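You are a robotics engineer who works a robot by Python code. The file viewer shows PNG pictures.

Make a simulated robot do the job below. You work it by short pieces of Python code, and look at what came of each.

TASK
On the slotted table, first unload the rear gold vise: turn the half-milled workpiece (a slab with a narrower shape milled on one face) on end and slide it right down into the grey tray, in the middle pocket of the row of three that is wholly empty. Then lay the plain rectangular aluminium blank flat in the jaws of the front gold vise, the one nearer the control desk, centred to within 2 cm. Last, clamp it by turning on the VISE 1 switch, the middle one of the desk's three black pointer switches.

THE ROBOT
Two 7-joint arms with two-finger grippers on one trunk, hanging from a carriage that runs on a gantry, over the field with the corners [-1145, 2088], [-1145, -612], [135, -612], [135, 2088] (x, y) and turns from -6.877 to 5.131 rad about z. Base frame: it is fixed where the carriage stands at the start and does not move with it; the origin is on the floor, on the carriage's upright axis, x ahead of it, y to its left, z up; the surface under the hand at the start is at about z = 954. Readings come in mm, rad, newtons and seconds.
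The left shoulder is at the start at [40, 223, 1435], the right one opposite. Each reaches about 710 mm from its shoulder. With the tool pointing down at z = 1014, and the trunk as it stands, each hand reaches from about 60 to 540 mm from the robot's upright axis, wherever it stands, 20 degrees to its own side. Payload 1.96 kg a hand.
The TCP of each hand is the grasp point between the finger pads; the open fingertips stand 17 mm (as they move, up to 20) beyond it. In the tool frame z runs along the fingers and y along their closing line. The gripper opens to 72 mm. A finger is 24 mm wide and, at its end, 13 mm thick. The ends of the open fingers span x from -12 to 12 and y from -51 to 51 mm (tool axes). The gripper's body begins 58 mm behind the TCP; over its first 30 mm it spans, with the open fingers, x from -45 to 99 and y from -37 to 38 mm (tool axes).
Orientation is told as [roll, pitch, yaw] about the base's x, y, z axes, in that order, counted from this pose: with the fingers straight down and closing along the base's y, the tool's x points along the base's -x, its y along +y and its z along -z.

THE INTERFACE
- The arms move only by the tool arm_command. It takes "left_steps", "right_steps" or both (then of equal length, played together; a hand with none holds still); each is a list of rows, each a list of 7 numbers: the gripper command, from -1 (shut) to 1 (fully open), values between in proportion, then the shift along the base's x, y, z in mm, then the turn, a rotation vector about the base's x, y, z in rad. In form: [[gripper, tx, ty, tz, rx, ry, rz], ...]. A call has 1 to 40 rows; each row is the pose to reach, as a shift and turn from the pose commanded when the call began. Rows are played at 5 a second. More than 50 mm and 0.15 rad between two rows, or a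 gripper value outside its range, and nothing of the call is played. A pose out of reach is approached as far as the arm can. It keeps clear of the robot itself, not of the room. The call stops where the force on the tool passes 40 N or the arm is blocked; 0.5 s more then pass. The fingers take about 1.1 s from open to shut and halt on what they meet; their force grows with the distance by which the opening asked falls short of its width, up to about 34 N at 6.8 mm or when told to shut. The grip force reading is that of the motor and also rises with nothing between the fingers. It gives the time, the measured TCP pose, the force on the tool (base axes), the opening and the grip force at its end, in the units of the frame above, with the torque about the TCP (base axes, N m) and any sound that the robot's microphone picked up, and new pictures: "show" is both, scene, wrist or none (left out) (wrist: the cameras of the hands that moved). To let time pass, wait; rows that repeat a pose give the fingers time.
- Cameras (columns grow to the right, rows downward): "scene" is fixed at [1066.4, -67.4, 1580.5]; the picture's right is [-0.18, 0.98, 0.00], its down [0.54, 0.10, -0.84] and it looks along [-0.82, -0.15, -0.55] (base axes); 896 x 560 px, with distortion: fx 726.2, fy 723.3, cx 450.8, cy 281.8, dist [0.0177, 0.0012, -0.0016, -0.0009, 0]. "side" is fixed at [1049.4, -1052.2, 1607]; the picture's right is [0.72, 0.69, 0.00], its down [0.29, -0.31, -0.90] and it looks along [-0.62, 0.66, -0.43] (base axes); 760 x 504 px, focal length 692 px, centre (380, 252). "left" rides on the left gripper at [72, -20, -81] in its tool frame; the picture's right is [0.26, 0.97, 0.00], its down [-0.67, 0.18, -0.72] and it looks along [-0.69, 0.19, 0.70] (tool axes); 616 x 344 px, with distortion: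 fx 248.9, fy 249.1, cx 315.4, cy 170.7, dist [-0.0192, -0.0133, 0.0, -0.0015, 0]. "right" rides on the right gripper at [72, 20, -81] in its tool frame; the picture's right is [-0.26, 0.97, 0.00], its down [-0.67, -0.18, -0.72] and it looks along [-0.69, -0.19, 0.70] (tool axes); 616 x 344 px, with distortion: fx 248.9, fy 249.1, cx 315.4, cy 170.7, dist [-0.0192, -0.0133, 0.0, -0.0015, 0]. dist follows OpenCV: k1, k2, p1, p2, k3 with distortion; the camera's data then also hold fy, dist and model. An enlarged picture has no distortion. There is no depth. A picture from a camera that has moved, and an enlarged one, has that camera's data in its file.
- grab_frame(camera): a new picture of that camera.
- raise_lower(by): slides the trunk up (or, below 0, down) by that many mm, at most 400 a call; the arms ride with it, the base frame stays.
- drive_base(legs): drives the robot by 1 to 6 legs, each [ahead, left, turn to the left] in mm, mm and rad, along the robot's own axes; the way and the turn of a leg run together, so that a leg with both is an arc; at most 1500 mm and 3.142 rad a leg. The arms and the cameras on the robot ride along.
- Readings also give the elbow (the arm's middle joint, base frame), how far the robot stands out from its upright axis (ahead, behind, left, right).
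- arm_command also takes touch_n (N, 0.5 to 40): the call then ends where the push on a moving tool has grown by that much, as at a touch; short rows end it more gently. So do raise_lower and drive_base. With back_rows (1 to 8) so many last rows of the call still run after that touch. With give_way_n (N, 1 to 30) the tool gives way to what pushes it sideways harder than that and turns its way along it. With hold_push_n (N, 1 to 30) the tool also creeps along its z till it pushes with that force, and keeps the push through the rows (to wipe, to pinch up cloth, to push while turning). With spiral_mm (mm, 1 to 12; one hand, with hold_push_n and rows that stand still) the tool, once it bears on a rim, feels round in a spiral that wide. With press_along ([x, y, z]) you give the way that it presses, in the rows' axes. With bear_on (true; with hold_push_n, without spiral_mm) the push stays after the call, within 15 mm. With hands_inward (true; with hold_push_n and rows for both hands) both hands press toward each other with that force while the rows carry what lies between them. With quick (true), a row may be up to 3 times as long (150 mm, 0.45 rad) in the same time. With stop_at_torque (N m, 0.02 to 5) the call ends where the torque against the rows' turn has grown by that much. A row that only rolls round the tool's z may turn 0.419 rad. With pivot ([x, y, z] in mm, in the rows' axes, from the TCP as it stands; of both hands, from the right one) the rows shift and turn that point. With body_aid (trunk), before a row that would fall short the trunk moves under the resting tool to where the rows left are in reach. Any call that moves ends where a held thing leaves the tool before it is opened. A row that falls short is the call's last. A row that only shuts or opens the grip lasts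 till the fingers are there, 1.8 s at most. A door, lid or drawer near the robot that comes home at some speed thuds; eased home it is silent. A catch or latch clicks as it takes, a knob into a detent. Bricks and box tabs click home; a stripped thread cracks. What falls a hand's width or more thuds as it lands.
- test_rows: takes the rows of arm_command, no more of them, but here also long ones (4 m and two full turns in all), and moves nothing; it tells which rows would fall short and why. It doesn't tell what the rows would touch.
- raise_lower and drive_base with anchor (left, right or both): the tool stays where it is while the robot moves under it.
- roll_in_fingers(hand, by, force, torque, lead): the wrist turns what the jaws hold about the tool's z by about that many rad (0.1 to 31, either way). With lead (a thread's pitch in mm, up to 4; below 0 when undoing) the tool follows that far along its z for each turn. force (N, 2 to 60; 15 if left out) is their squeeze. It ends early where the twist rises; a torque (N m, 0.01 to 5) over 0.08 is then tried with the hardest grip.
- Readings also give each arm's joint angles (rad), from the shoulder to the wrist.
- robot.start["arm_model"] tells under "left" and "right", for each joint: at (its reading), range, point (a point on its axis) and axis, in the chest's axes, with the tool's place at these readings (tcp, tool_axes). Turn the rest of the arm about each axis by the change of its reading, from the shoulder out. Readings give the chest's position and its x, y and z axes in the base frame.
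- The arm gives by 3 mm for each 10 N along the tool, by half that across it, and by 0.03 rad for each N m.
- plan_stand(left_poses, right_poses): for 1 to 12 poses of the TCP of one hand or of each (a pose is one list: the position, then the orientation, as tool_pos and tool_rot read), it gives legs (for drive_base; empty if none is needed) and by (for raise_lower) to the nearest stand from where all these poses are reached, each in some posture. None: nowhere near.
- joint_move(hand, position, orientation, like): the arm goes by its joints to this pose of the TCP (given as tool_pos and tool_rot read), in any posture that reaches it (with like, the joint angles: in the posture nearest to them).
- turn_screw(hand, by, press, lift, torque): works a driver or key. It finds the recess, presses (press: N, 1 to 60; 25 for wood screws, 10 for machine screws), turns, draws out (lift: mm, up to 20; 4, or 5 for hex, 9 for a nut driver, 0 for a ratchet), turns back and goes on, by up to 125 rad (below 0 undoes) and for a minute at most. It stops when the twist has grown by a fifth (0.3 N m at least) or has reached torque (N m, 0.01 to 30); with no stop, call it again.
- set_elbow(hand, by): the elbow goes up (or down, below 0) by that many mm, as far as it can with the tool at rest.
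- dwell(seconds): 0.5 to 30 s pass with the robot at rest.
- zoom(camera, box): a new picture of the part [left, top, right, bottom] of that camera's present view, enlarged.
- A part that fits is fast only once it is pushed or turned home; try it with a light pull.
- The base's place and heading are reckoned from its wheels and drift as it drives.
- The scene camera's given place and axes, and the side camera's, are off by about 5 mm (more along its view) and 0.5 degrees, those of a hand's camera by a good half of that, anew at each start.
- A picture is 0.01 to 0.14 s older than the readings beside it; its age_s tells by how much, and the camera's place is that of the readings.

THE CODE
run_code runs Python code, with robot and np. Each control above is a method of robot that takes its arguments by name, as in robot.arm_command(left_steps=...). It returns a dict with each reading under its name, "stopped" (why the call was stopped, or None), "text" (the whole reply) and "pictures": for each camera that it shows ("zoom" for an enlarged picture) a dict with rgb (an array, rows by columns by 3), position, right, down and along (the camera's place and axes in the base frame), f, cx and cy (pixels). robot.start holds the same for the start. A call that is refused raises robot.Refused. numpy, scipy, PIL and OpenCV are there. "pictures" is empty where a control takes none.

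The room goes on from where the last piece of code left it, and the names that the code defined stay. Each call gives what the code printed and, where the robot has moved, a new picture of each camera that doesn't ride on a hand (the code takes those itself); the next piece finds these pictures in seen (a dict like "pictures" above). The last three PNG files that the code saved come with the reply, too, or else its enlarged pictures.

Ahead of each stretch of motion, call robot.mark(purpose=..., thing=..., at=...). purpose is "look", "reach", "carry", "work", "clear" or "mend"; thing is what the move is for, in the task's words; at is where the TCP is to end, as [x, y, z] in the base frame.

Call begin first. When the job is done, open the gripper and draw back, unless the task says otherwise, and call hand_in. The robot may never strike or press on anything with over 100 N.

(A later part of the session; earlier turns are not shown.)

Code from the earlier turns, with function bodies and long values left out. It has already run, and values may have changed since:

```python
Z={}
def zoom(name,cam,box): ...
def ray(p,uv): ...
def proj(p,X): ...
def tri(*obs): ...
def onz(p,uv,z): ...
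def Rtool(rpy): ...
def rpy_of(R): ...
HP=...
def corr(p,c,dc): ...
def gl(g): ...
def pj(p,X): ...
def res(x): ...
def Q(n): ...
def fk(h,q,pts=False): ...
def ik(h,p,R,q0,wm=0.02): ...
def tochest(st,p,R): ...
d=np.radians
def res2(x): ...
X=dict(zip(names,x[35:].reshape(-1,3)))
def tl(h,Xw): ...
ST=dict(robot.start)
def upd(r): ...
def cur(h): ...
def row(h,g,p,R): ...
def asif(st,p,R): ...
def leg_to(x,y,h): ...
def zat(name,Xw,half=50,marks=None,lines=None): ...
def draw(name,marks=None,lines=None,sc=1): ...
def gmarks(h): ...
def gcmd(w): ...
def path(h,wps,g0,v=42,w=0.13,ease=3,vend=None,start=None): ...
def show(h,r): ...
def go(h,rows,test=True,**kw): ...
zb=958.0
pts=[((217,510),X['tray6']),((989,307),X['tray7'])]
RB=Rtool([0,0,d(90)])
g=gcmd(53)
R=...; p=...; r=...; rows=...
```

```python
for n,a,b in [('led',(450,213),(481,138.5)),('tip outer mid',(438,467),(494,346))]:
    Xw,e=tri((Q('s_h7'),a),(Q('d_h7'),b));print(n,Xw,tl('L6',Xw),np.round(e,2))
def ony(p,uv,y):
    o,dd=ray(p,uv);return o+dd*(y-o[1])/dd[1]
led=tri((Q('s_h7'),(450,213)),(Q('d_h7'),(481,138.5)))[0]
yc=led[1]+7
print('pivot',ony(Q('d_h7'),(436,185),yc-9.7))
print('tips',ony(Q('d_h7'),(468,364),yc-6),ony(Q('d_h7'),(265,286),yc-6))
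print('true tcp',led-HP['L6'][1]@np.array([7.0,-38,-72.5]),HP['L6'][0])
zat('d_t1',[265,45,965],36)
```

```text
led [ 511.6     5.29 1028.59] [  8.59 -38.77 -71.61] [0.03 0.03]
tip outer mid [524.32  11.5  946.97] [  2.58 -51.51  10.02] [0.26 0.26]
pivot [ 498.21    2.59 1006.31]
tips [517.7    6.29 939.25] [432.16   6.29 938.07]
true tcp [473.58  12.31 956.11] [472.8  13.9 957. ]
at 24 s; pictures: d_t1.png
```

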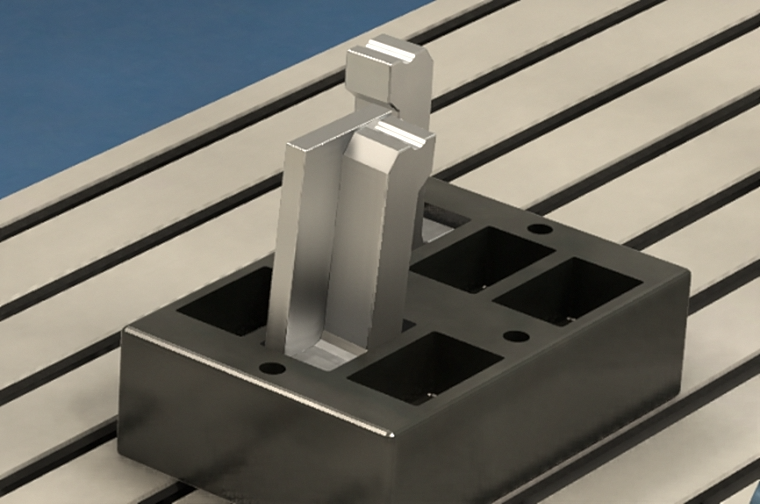

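```python
robot.mark(purpose='reach',thing='aluminium blank',at=[474,14,930])
rows=[[gcmd(66),.3,.2,-7,0,0,0],[gcmd(60),.7,.5,-18,0,0,-.001],[gcmd(54),.9,.7,-25,0,0,-.002],[gcmd(50),.9,.7,-26.8,0,0,-.002],[-1,.9,.7,-26.8,0,0,-.002]]
r=go('left',rows)
p,R=cur('left');HP['L7']=(p,R)
zat('s_h8',[475,13,935],48);zat('d_h8',[475,13,935],30)
Z['l_h8']=robot.zoom(camera='left',box=[100,0,530,242])['pictures']['zoom'];draw('l_h8',sc=2)
```

```text
stopped None t 25.6
  tool_pos [473.8, 12.8, 928.5]
  tool_rot [0.002, -0.002, 1.574]
  wrist_force [-0.2, -0.7, 0.3]
  ft_torque [0.05, -0.02, 0.0]
  finger_gap 42.3
  finger_force 32.5
  joint angles [0.991, 1.311, 0.326, 1.471, -0.234, 0.045, 0.904]
  elbow [489.1, -32.7, 1370.4]
  chest [131.6, -354.1, 1433.0]
  > left joints allow a turn about the tool's z of: [6.283, -2.269]
at 26 s; pictures: scene, side, s_h8.png, d_h8.png, l_h8.png
```

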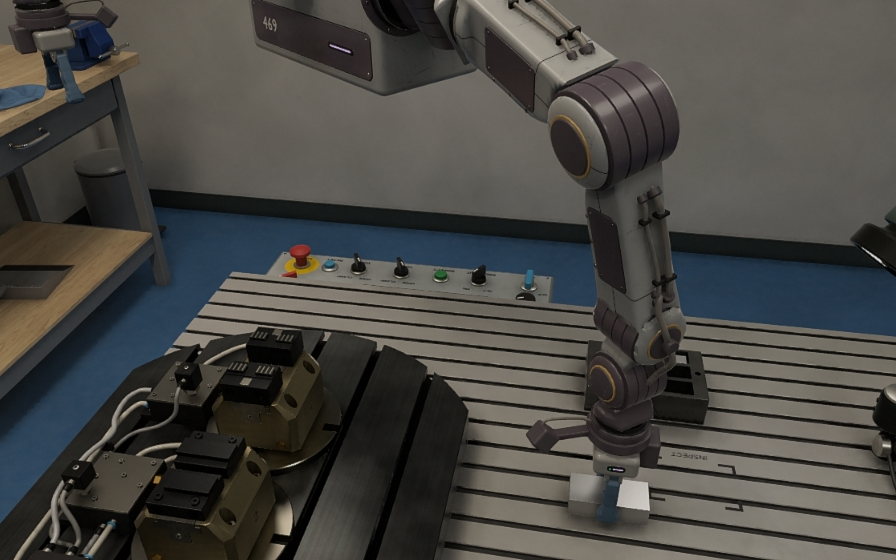

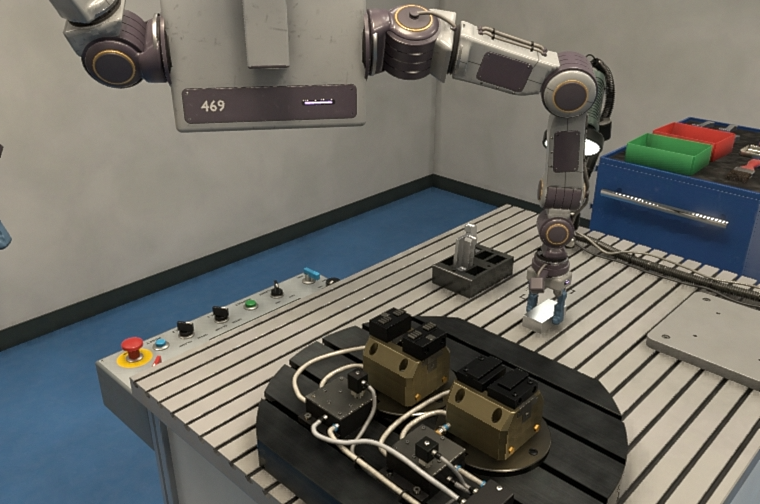

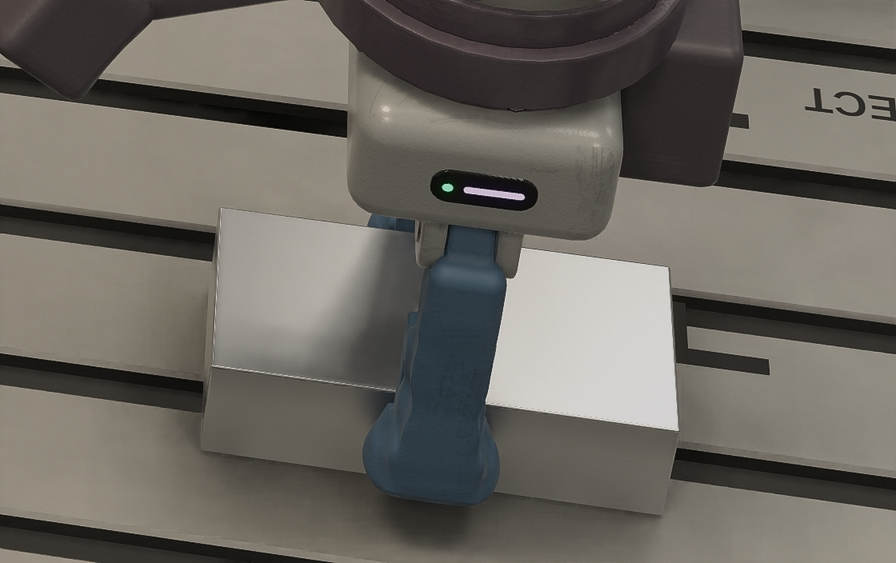

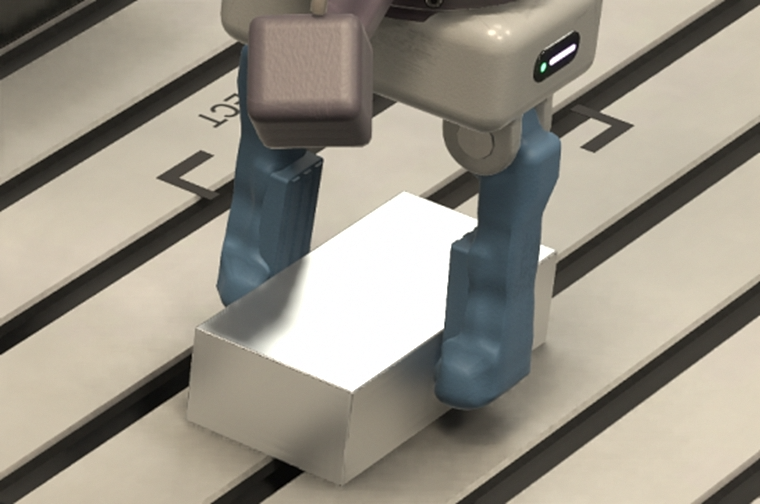

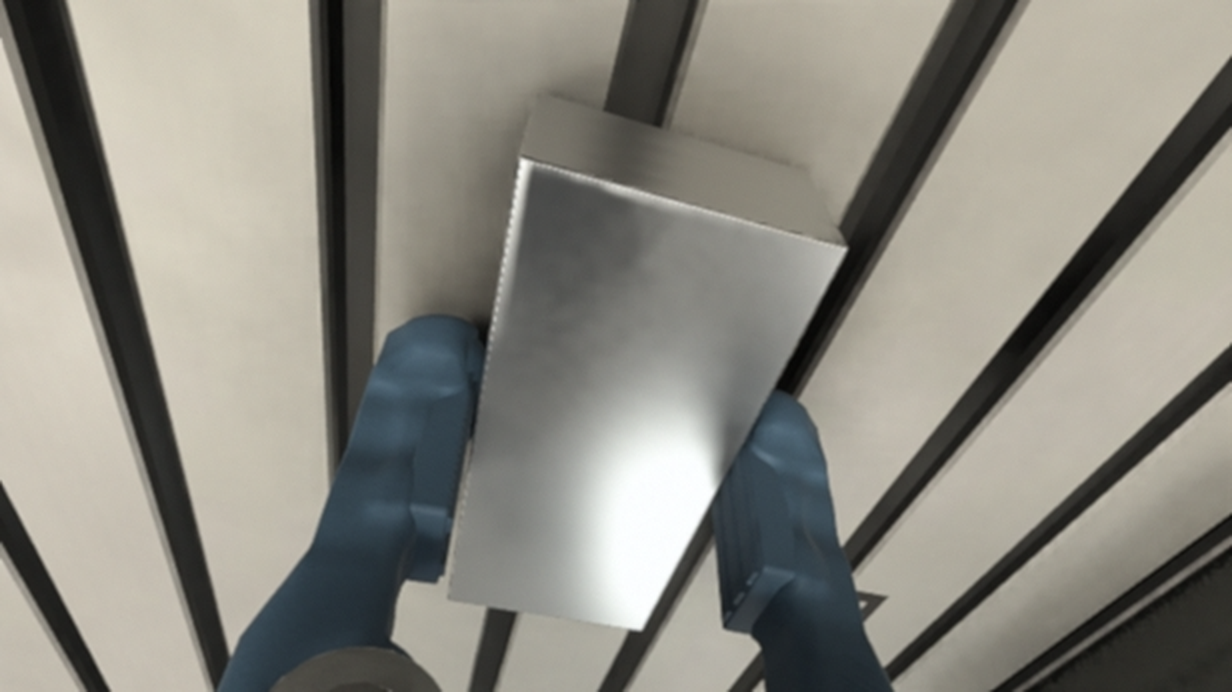

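```python
p,R=cur('left')
robot.mark(purpose='carry',thing='aluminium blank',at=[470,-390.5,1094.5])
rows=path('left',[(p+[0,0,22],None,None),([473,-50,1030],None,None),([471,-240,1130],None,None),([470,-372,1132],None,None),([470,-390.5,1119],RB,None),([470,-390.5,1109],RB,None)],-1,v=36,ease=4)
print(len(rows))
r=go('left',rows)
p,R=cur('left');HP['L8']=(p,R)
zat('s_h9',[470,-390,1085],48);zat('d_h9',[470,-390,1085],38)
Z['l_h9']=robot.zoom(camera='left',box=[100,0,530,242])['pictures']['zoom'];draw('l_h9',sc=2)
```

```text
18
stopped None t 29.6
  tool_pos [468.1, -388.4, 1109.9]
  tool_rot [-0.002, 0.001, 1.567]
  wrist_force [-0.5, 0.0, -3.0]
  ft_torque [-0.03, -0.04, 0.01]
  finger_gap 42.3
  finger_force 32.8
  joint angles [1.63, 0.665, 1.098, 2.138, 1.171, 0.192, 2.079]
  elbow [561.6, -224.0, 1433.3]
  chest [132.8, -352.5, 1431.5]
  > left joints allow a turn about the tool's z of: [5.236, -0.873]
at 30 s; pictures: scene, side, s_h9.png, d_h9.png, l_h9.png
```

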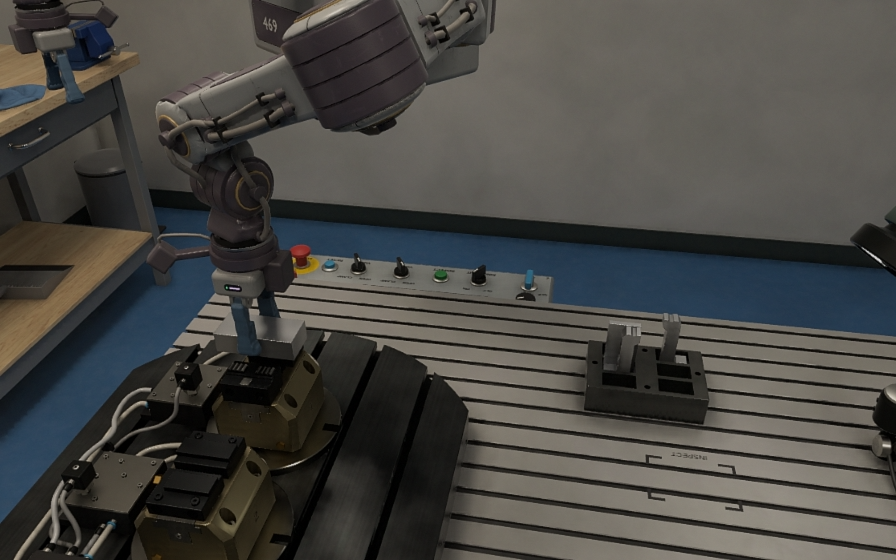

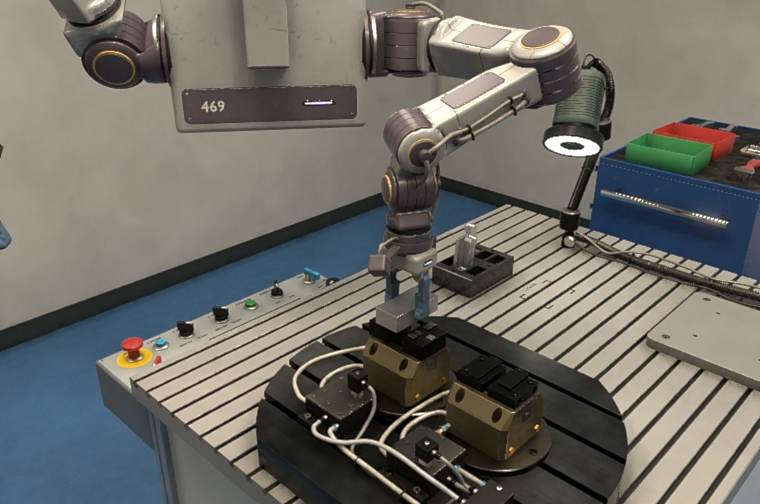

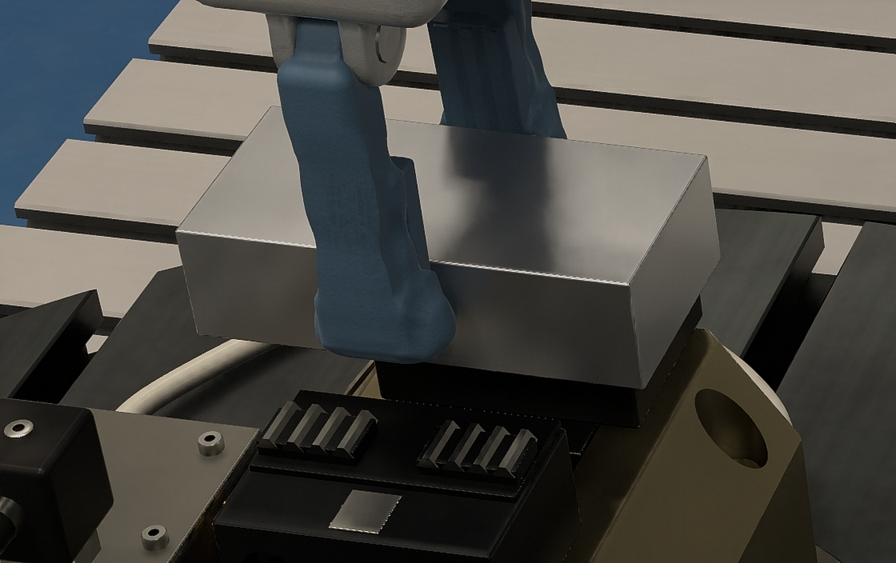

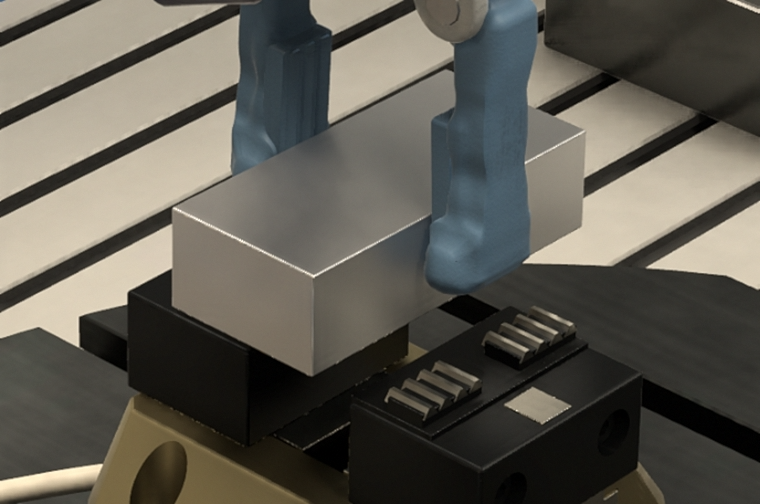

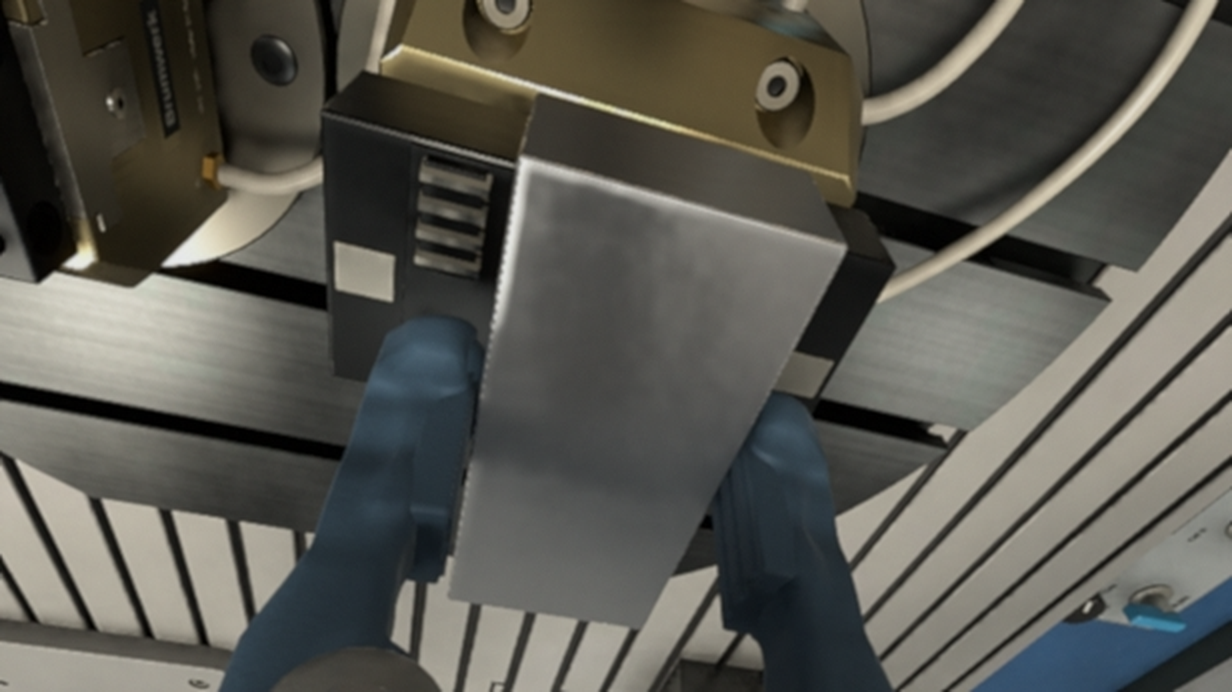

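```python
B=[]
for a,b in [((271,106),(173,207)),((707,155),(447,69)),((629,285),(585,130)),((177,230),(314,276)),((198,334),(313,377)),((642,388),(582,226))]:
    Xw,e=tri((Q('s_h9'),a),(Q('d_h9'),b));B.append(Xw);print(Xw,np.round(e,2))
B=np.array(B);print('centre',B[:4].mean(0))
I=np.array([tri((Q('s_jaw1'),a),(Q('d_v1'),b))[0] for a,b in [((352,106),(263,154)),((236,281),(402,221)),((608,137),(384,88)),((502,313),(521,153))]]);print(I,I.mean(0))
print(np.mean([X[k] for k in ['v12','v13','v14','v15']],0))
```

```text
[ 447.53 -433.23 1106.63] [0.16 0.16]
[ 448.12 -343.75 1106.22] [0.04 0.04]
[ 489.22 -344.07 1106.12] [0.18 0.18]
[ 488.75 -433.28 1106.66] [0.02 0.02]
[ 489.13 -433.56 1082.1 ] [0.08 0.08]
[ 489.76 -344.44 1081.98] [0. 0.]
centre [ 468.4  -388.58 1106.41]
[[ 446.04 -414.42 1072.93]
 [ 494.82 -414.11 1073.06]
 [ 446.29 -366.81 1072.83]
 [ 494.85 -367.01 1072.79]] [ 470.5  -390.59 1072.9 ]
[ 470.44 -390.24 1067.68]
at 30 s; pictures: none, as the robot has not moved
```

```python
robot.mark(purpose='carry',thing='aluminium blank',at=[470,-390.2,1095.5])
rows=[[-1,1.0,-1.0,-2.5,0,0,.003]]+[[-1,1.7,-1.7,-z,0,0,.005] for z in (6,9,11.5,13.5,15,16.5,18)]
r=go('left',rows,touch_n=6)
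p,R=cur('left');HP['L9']=(p,R)
zat('s_h10',[470,-390,1080],48);zat('d_h10',[470,-390,1080],34)
Z['l_h10']=robot.zoom(camera='left',box=[100,0,530,242])['pictures']['zoom'];draw('l_h10',sc=2)
```

```text
stopped stopped in row 8 (left hand): the force on the tool changed by as much as was asked; the commanded pose now lies on the row's line, as far along as the tool got t 31.8
  tool_pos [471.5, -391.7, 1095.6]
  tool_rot [-0.003, 0.001, 1.567]
  wrist_force [-0.2, -0.2, -2.5]
  ft_torque [-0.01, 0.01, 0.01]
  finger_gap 42.3
  finger_force 32.4
  joint angles [1.6, 0.651, 1.079, 2.091, 1.14, 0.211, 2.044]
  elbow [562.3, -226.3, 1428.6]
  chest [132.8, -352.6, 1431.4]
  > left joints allow a turn about the tool's z of: [5.236, -1.047]
  > stopped in row 8 (left hand): the force on the tool changed by as much as was asked; the commanded pose now lies on the row's line, as far along as the tool got
at 32 s; pictures: scene, side, s_h10.png, d_h10.png, l_h10.png
```

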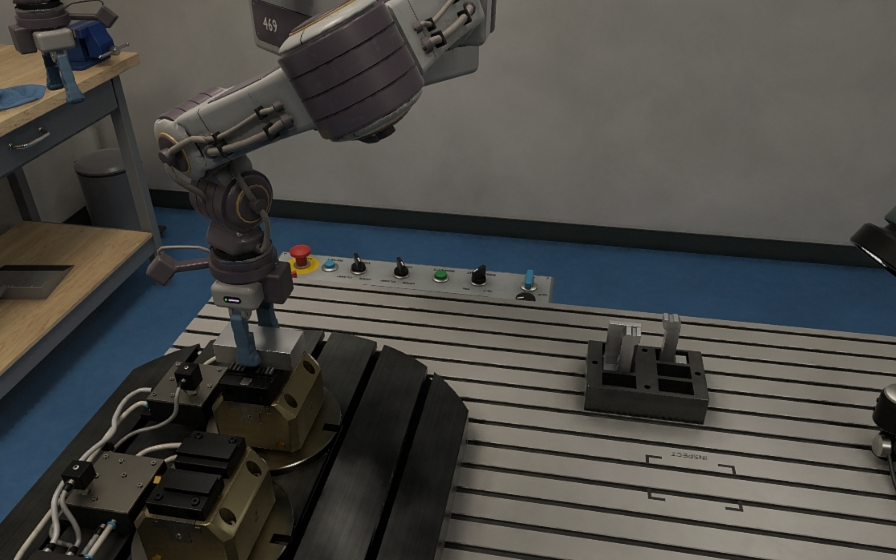

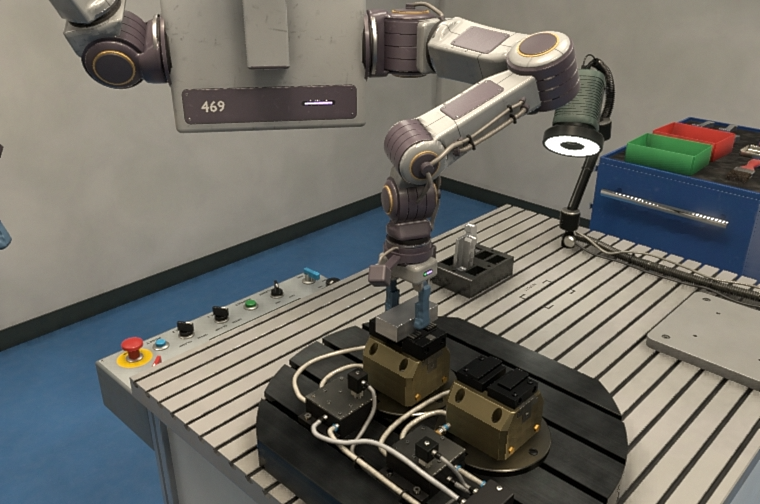

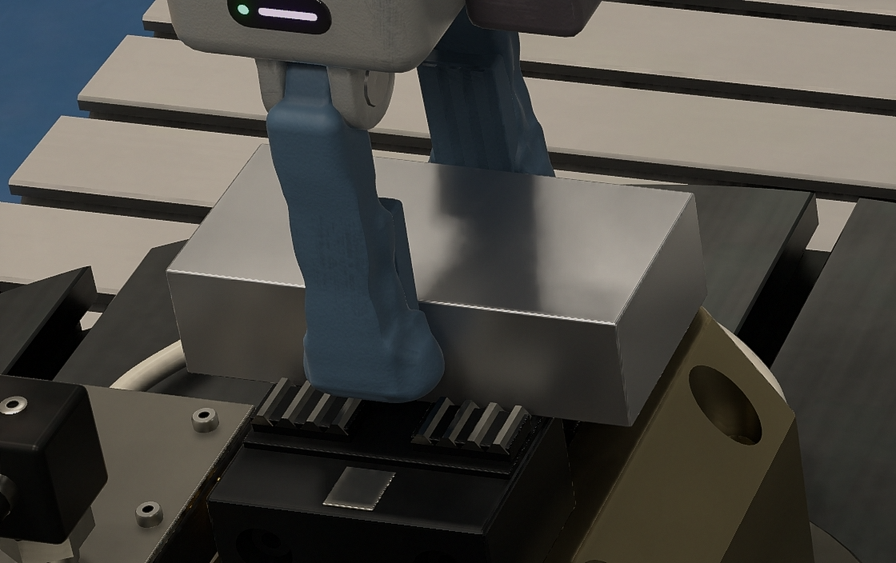

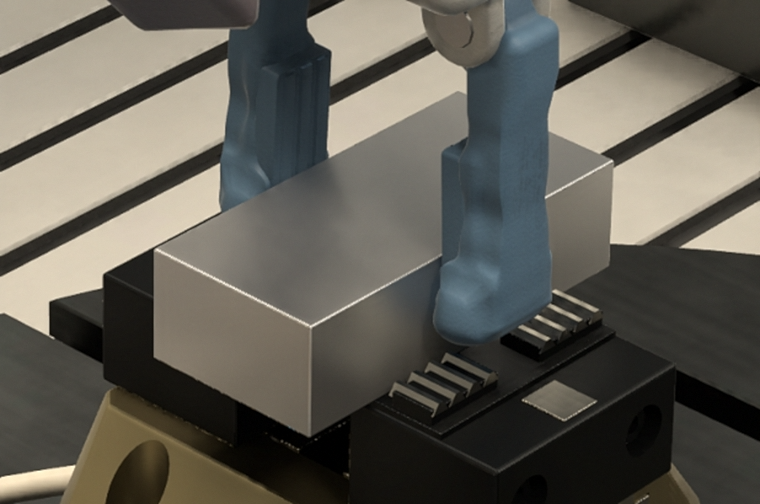

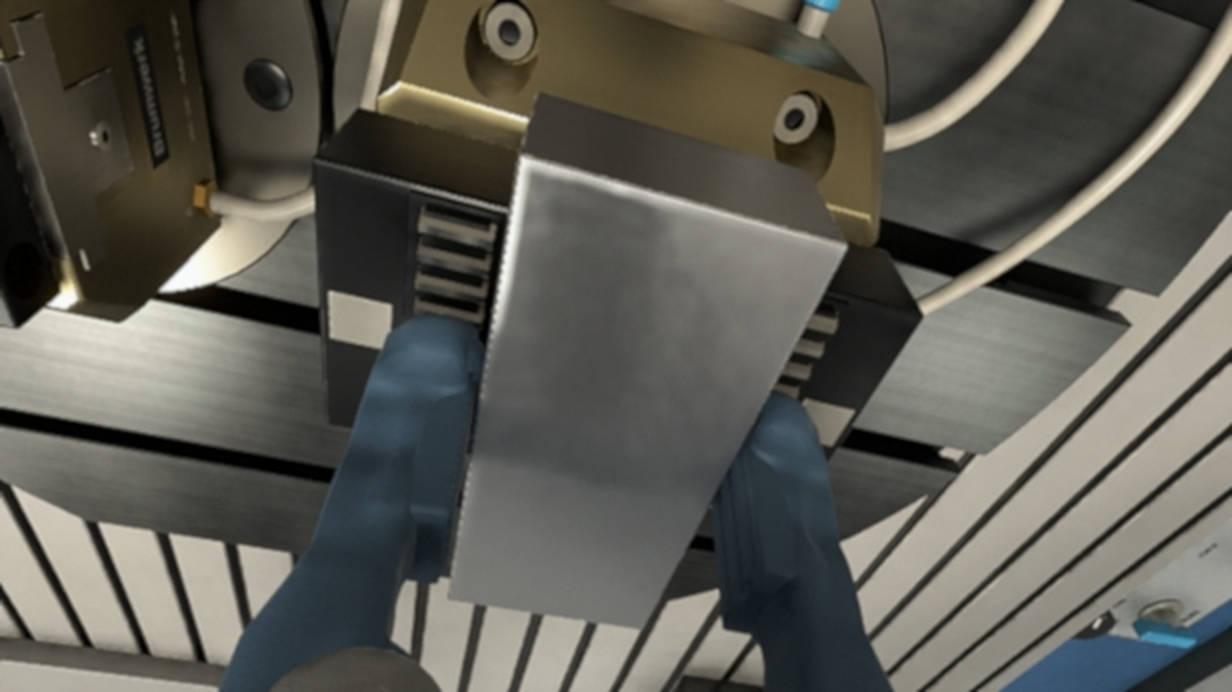

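```python
p,R=cur('left')
e=p+[0,0,100]
robot.mark(purpose='clear',thing='aluminium blank',at=[float(a) for a in e])
g=gcmd(58)
rows=[[g,0,0,0,0,0,0]]+path('left',[(e,None,1)],g,v=32,ease=2)
r=go('left',rows)
zat('s_h11',[470,-390,1080],48);zat('d_h11',[470,-390,1080],34)
for n,a,b in [('OPEN O',(463,323),(406,274)),('CLAMP C',(367,314),(333,308)),('CLAMP P',(306,309),(287,328)),('INSPECT T',(570,254),(390,202)),('ON O',(735,351),(602,186))]:
    print(n,tri((Q('s_desk'),a),(Q('d_desk'),b)))
print(X['desk0'],X['desk4'],X['desk2'])
a=tri((Q('s_desk'),(389,193)),(Q('d_desk'),(268,208)))[0];b=tri((Q('s_desk'),(413,235)),(Q('d_desk'),(345,217)))[0];print(a,b,(a+b)/2,np.degrees(np.arctan2(*(b-a)[1::-1])))
a=tri((Q('s_desk'),(817,232)),(Q('d_desk'),(584,78)))[0];b=tri((Q('s_desk'),(763,268)),(Q('d_desk'),(596,110)))[0];print(a,b,(a+b)/2,np.degrees(np.arctan2(*(b-a)[1::-1])))
SW=np.array([-72,-367.6,875])
rows=[row('right',0,SW+[0,0,60],Rtool([0,0,d(30)])),row('right',0,SW,Rtool([0,0,d(30)])),row('right',0,SW,Rtool([0,0,d(-35)])),row('right',0,SW+[0,0,100],Rtool([0,0,d(-35)]))]
print(robot.test_rows(right_steps=rows)['text'])
```

```text
stopped None t 33.9
  tool_pos [469.4, -390.6, 1196.0]
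  tool_rot [-0.005, 0.006, 1.569]
  wrist_force [-0.1, -0.1, 0.2]
  ft_torque [0.01, -0.03, -0.01]
  finger_gap 70.2
  finger_force 0.2
  joint angles [1.976, 0.681, 1.098, 2.3, 1.208, -0.089, 2.218]
  elbow [553.7, -211.9, 1508.1]
  chest [132.9, -352.6, 1431.8]
  > left joints allow a turn about the tool's z of: [5.236, -0.698]
OPEN O (array([ -46.35, -338.67,  840.2 ]), [np.float64(0.4023092601837942), np.float64(0.40230926018384683)])
CLAMP C (array([ -45.73, -375.86,  840.36]), [np.float64(0.5581013462070646), np.float64(0.558101346206978)])
CLAMP P (array([ -44.11, -399.21,  841.46]), [np.float64(0.23292324123676292), np.float64(0.23292324123665997)])
INSPECT T (array([-100.17, -308.08,  841.09]), [np.float64(0.5057445564481341), np.float64(0.5057445564481929)])
ON O (array([ -45.56, -234.34,  840.16]), [np.float64(0.12285006280421742), np.float64(0.1228500628040672)])
[ -63.81 -362.88  871.99] [ -72.43 -367.72  841.99] [ -62.98 -222.71  871.68]
[ -86.9  -375.84  870.56] [ -55.93 -359.01  871.91] [ -71.42 -367.43  871.24] 28.510148928496207
[ -86.28 -209.78  869.93] [ -57.3  -225.96  870.44] [ -71.79 -217.87  870.18] -29.176036556712667
right hand would fall short: row 1, 2, 3, 4 (row 1: joint 4 at its end (1 is at the shoulder); short by 483.0 mm and 0.977 rad; another posture of the arm reaches the last pose; with body_aid the robot looks for a place from which the rows are in reach)
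at 34 s; pictures: scene, side, s_h11.png, d_h11.png
```

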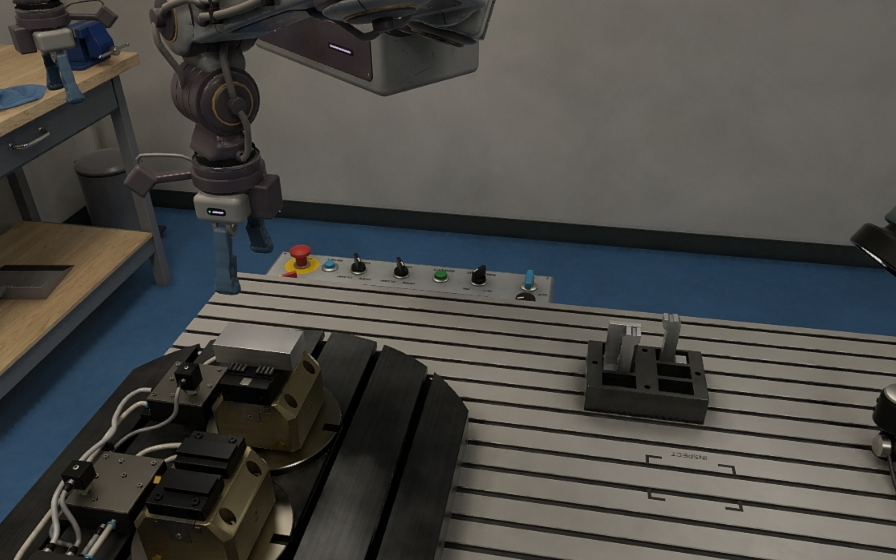

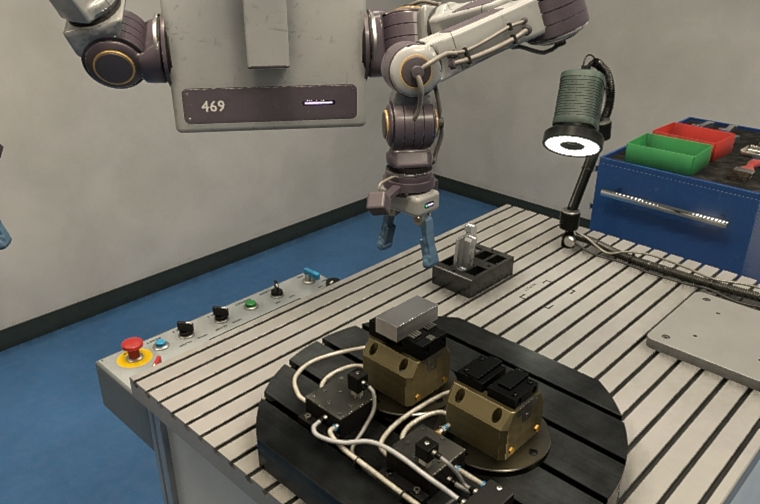

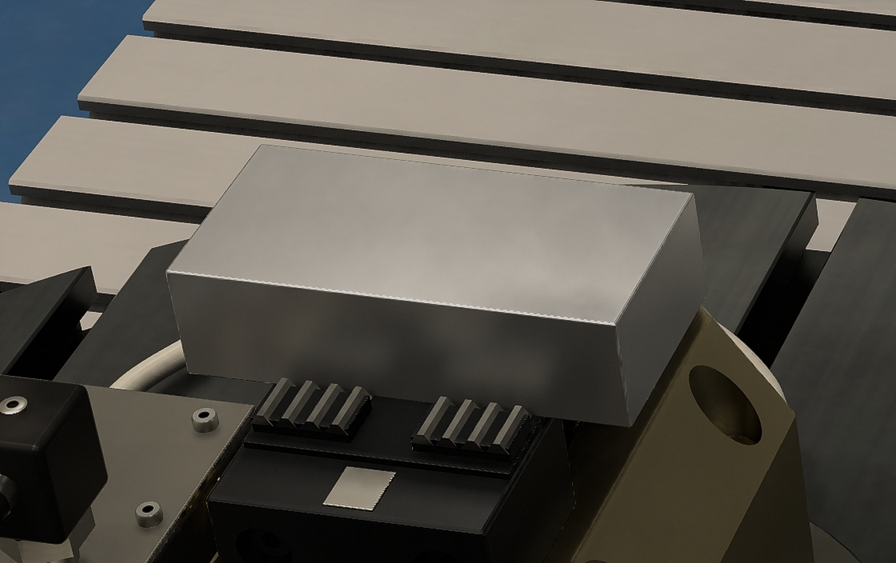

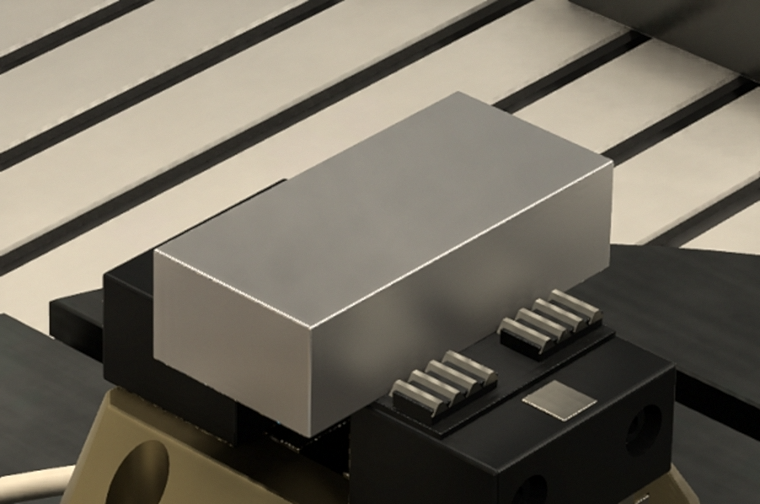

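```python
B=np.array([tri((Q('s_h11'),a),(Q('d_h11'),b))[0] for a,b in [((261,145),(154,250)),((694,193),(458,91)),((616,324),(613,160)),((166,270),(311,326))]]);print(B,B.mean(0))
cp=np.array(ST['chest position']);ca=np.array(ST['chest axes']).T
def asif(st,p,R):
    pc,Rc=tochest(st,p,R);return cp+ca@pc,ca@Rc
for back in (350,400,450):
    b=cp-ca[:,0]*back;st=(b[0],b[1],-0.658,cp[2])
    rows=[row('right',0,*asif(st,pp,Rtool([0,0,d(yw)]))) for pp,yw in [(SW+[0,0,60],29),(SW,29),(SW,-35),(SW+[0,0,120],-35)]]
    print(np.array(st),robot.test_rows(right_steps=rows)['text'],ik('right',*tochest(st,SW,Rtool([0,0,d(29)])),np.array([1.5,.3,-.3,1.2,0,0,-1])))
```

```text
[[ 449.85 -435.51 1092.86]
 [ 450.39 -345.96 1092.84]
 [ 491.81 -346.19 1093.03]
 [ 491.33 -435.61 1093.41]] [ 470.85 -390.82 1093.04]
[-143.81 -138.3    -0.66 1431.8 ] every row is in reach (array([ 0.96,  0.29,  0.82,  1.49,  0.59,  0.52, -1.57]), np.float64(1.899841328978199e-05), np.float64(0.695384552167149))
[-183.34 -107.68   -0.66 1431.8 ] every row is in reach (array([ 1.01,  0.25,  0.83,  1.34,  0.61,  0.36, -1.61]), np.float64(2.6818647748852135e-05), np.float64(0.6525461943726694))
[-222.87  -77.07   -0.66 1431.8 ] every row is in reach (array([ 1.04,  0.19,  0.83,  1.14,  0.63,  0.19, -1.66]), np.float64(4.296861177015424e-05), np.float64(0.5867195360700611))
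at 34 s; pictures: scene, side
```

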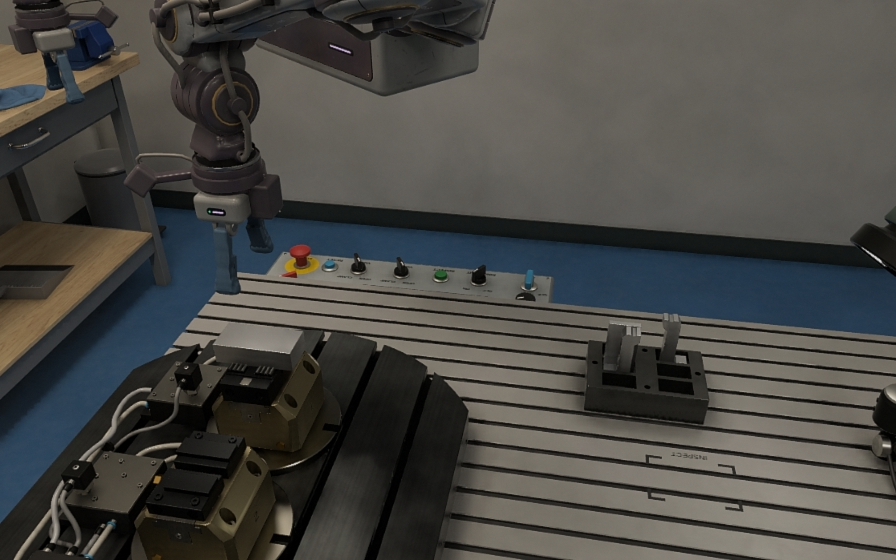

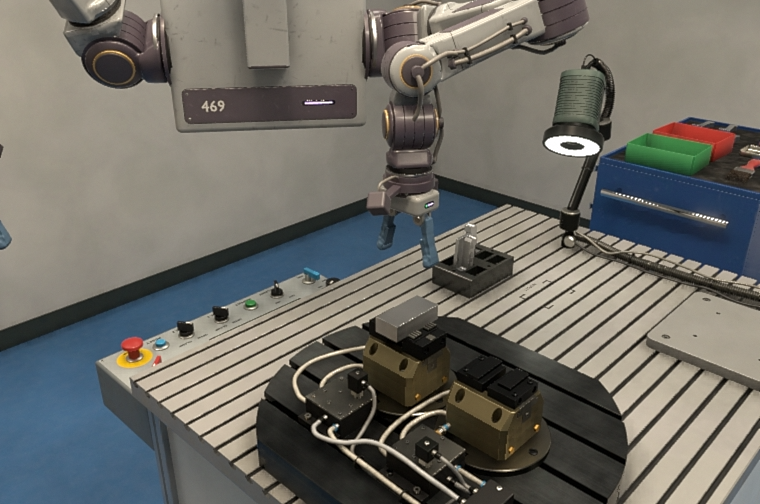

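```python
SW=np.array([-71.7,-367.5,875])
robot.mark(purpose='reach',thing='VISE 1 switch',at=[float(a) for a in SW])
r=upd(robot.drive_base(legs=[[-380,0,0]]));show('right',r);print(r['robot x, y, heading'])
if r['stopped'] is None:
    RS=Rtool([0,0,d(29)])
    rows=path('right',[(SW+[-12,-40,150],None,None),(SW+[0,0,62],RS,gcmd(42)),(SW+[0,0,35],RS,gcmd(42))],1,v=40,ease=3);print(len(rows))
    r=go('right',rows)
    p,R=cur('right');HP['R1']=(p,R)
    zat('s_k1',[-72,-367,920],48,gmarks('right'));zat('d_k1',[-72,-367,920],46,gmarks('right'))
    Z['r_k1']=robot.zoom(camera='right',box=[100,0,530,242])['pictures']['zoom'];draw('r_k1',sc=2)
```

```text
stopped None t 36.3
  tool_pos [-190.6, -607.9, 1236.7]
  tool_rot [-0.001, 0.0, -0.658]
  wrist_force [0.6, 0.4, -0.2]
  ft_torque [0.0, -0.01, 0.0]
  finger_gap 72.1
  finger_force 0.1
  joint angles [2.693, 0.258, -0.623, 2.206, -0.073, -0.426, -0.635]
  elbow [-215.2, -469.6, 1647.9]
  chest [-162.0, -128.2, 1431.7]
[-163.7, -124.0, -0.659]
14
stopped None t 39.7
  tool_pos [-71.5, -366.9, 910.9]
  tool_rot [0.007, 0.002, 0.512]
  wrist_force [0.6, 0.1, 0.5]
  ft_torque [0.01, 0.0, 0.03]
  finger_gap 40.7
  finger_force 0.1
  joint angles [1.339, -0.175, 0.194, 1.658, 0.237, 0.305, -0.969]
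  elbow [-43.0, -438.7, 1348.4]
  chest [-162.4, -127.8, 1431.5]
  > right joints allow a turn about the tool's z of: [5.934, -2.269]
s_k1 [[373.7, 198.3], [527.5, 172.1], [467.9, 90.0], [313.7, 119.1], [521.0, 86.3]]
d_k1 [[366.3, 192.5], [425.9, 133.7], [450.3, 60.7], [305.5, 149.6], [450.1, 52.7]]
at 40 s; pictures: scene, side, s_k1.png, d_k1.png, r_k1.png
```

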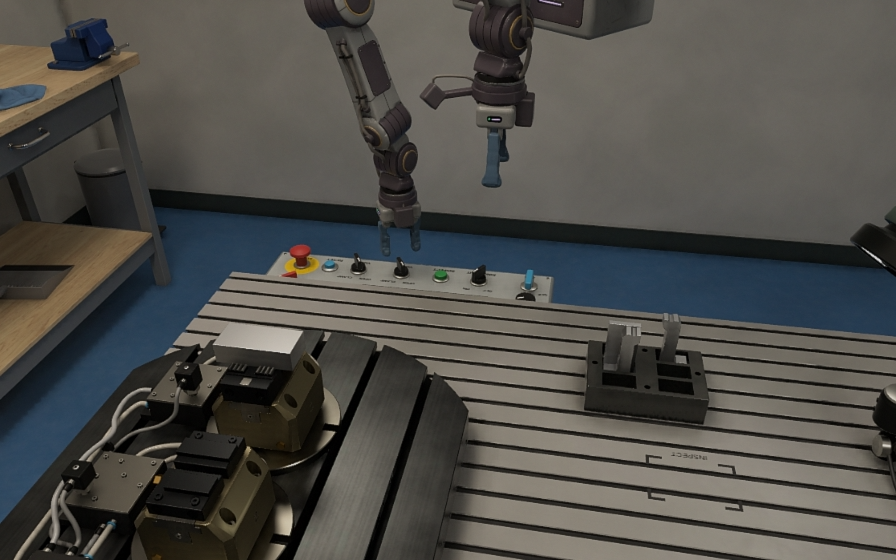

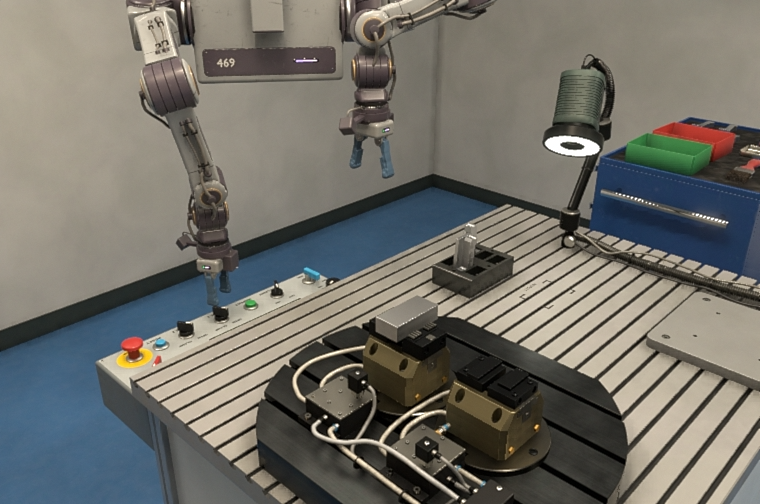

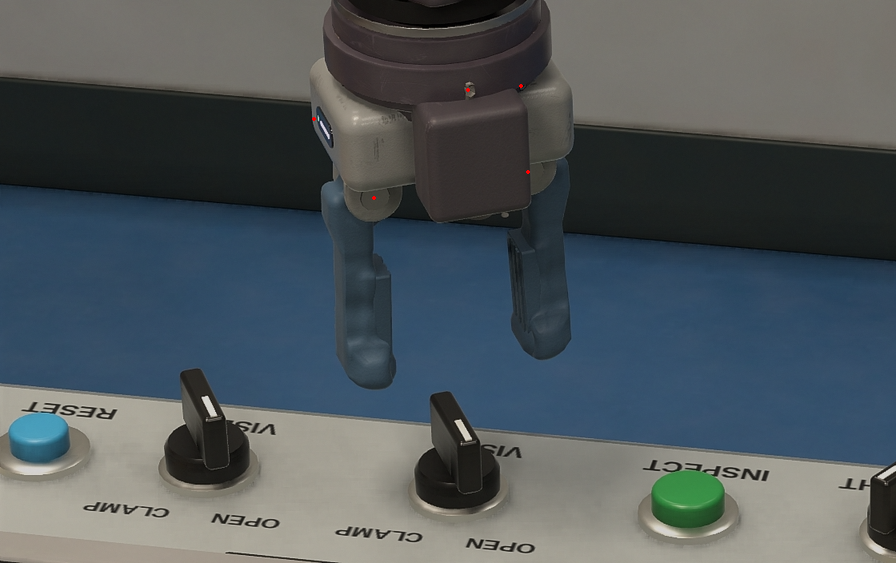

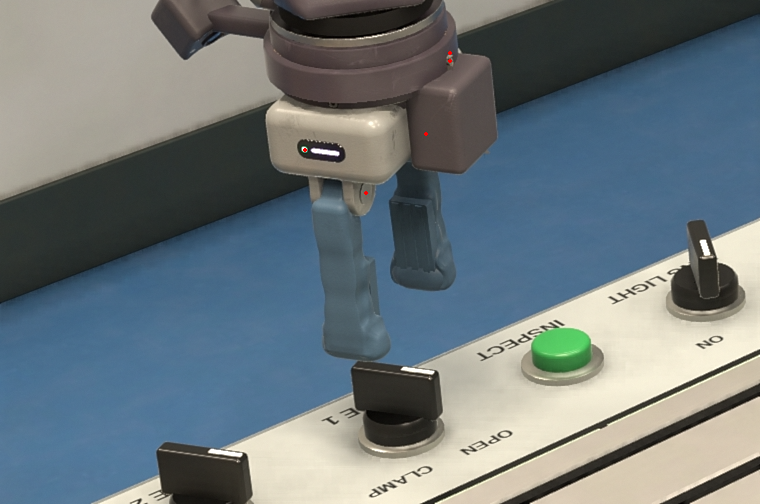

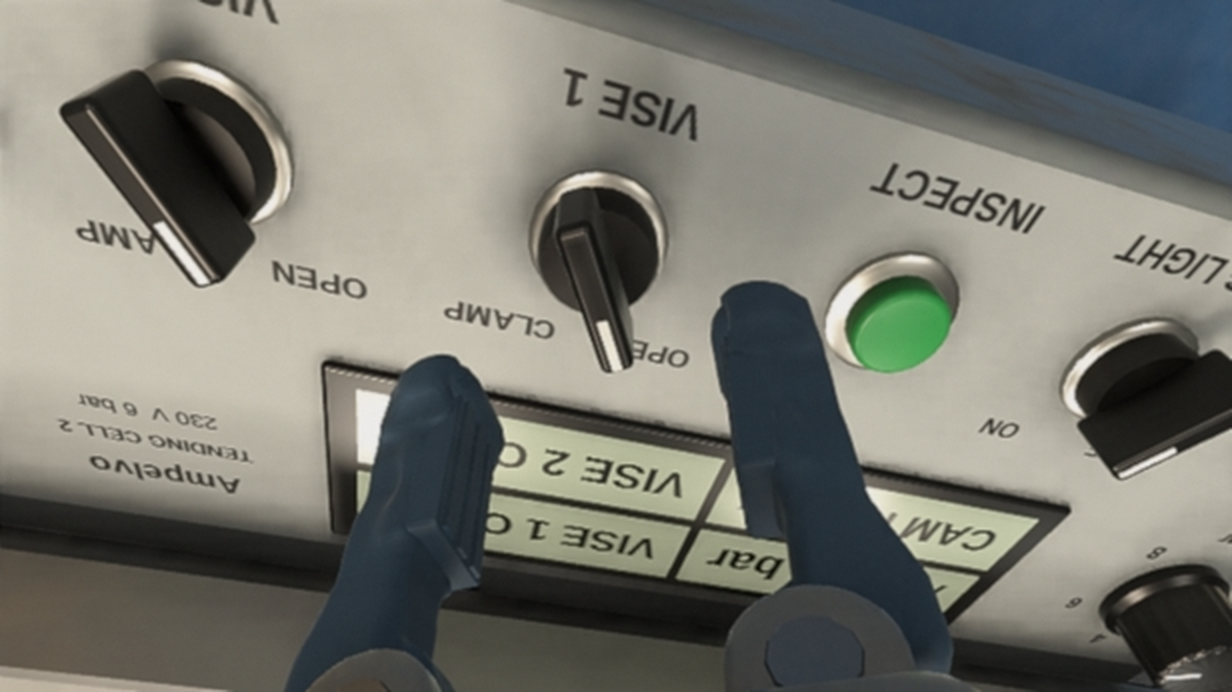

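```python
print(tri((Q('s_k1'),(470,492)),(Q('d_k1'),(439,420))))
robot.mark(purpose='reach',thing='VISE 1 switch',at=[-71.8,-367.8,875.5])
rows=[[gcmd(38),0,-.2,-8,0,0,0],[gcmd(32),0,-.5,-21,-.002,0,0],[gcmd(26),0,-.7,-31,-.003,0,-.003],[gcmd(22),0,-.7,-34.5,-.003,0,-.003],[-1,0,-.7,-34.5,-.003,0,-.003]]
r=go('right',rows)
zat('s_k2',[-72,-367,880],36);zat('d_k2',[-72,-367,880],34)
Z['r_k2']=robot.zoom(camera='right',box=[100,30,530,272])['pictures']['zoom'];draw('r_k2',sc=2)
```

```text
(array([ -57.91, -359.75,  851.33]), [np.float64(0.7914687675237145), np.float64(0.7914687675238717)])
stopped None t 41.8
  tool_pos [-73.1, -366.7, 877.0]
  tool_rot [-0.001, 0.006, 0.503]
  wrist_force [-0.4, 0.7, -0.3]
  ft_torque [0.02, 0.02, -0.01]
  finger_gap 7.9
  finger_force 32.7
  joint angles [1.203, -0.182, 0.159, 1.475, 0.225, 0.265, -0.988]
  elbow [-52.9, -425.5, 1313.8]
  chest [-162.5, -127.7, 1431.4]
  > right joints allow a turn about the tool's z of: [6.283, -2.269]
at 42 s; pictures: scene, side, s_k2.png, d_k2.png, r_k2.png
```

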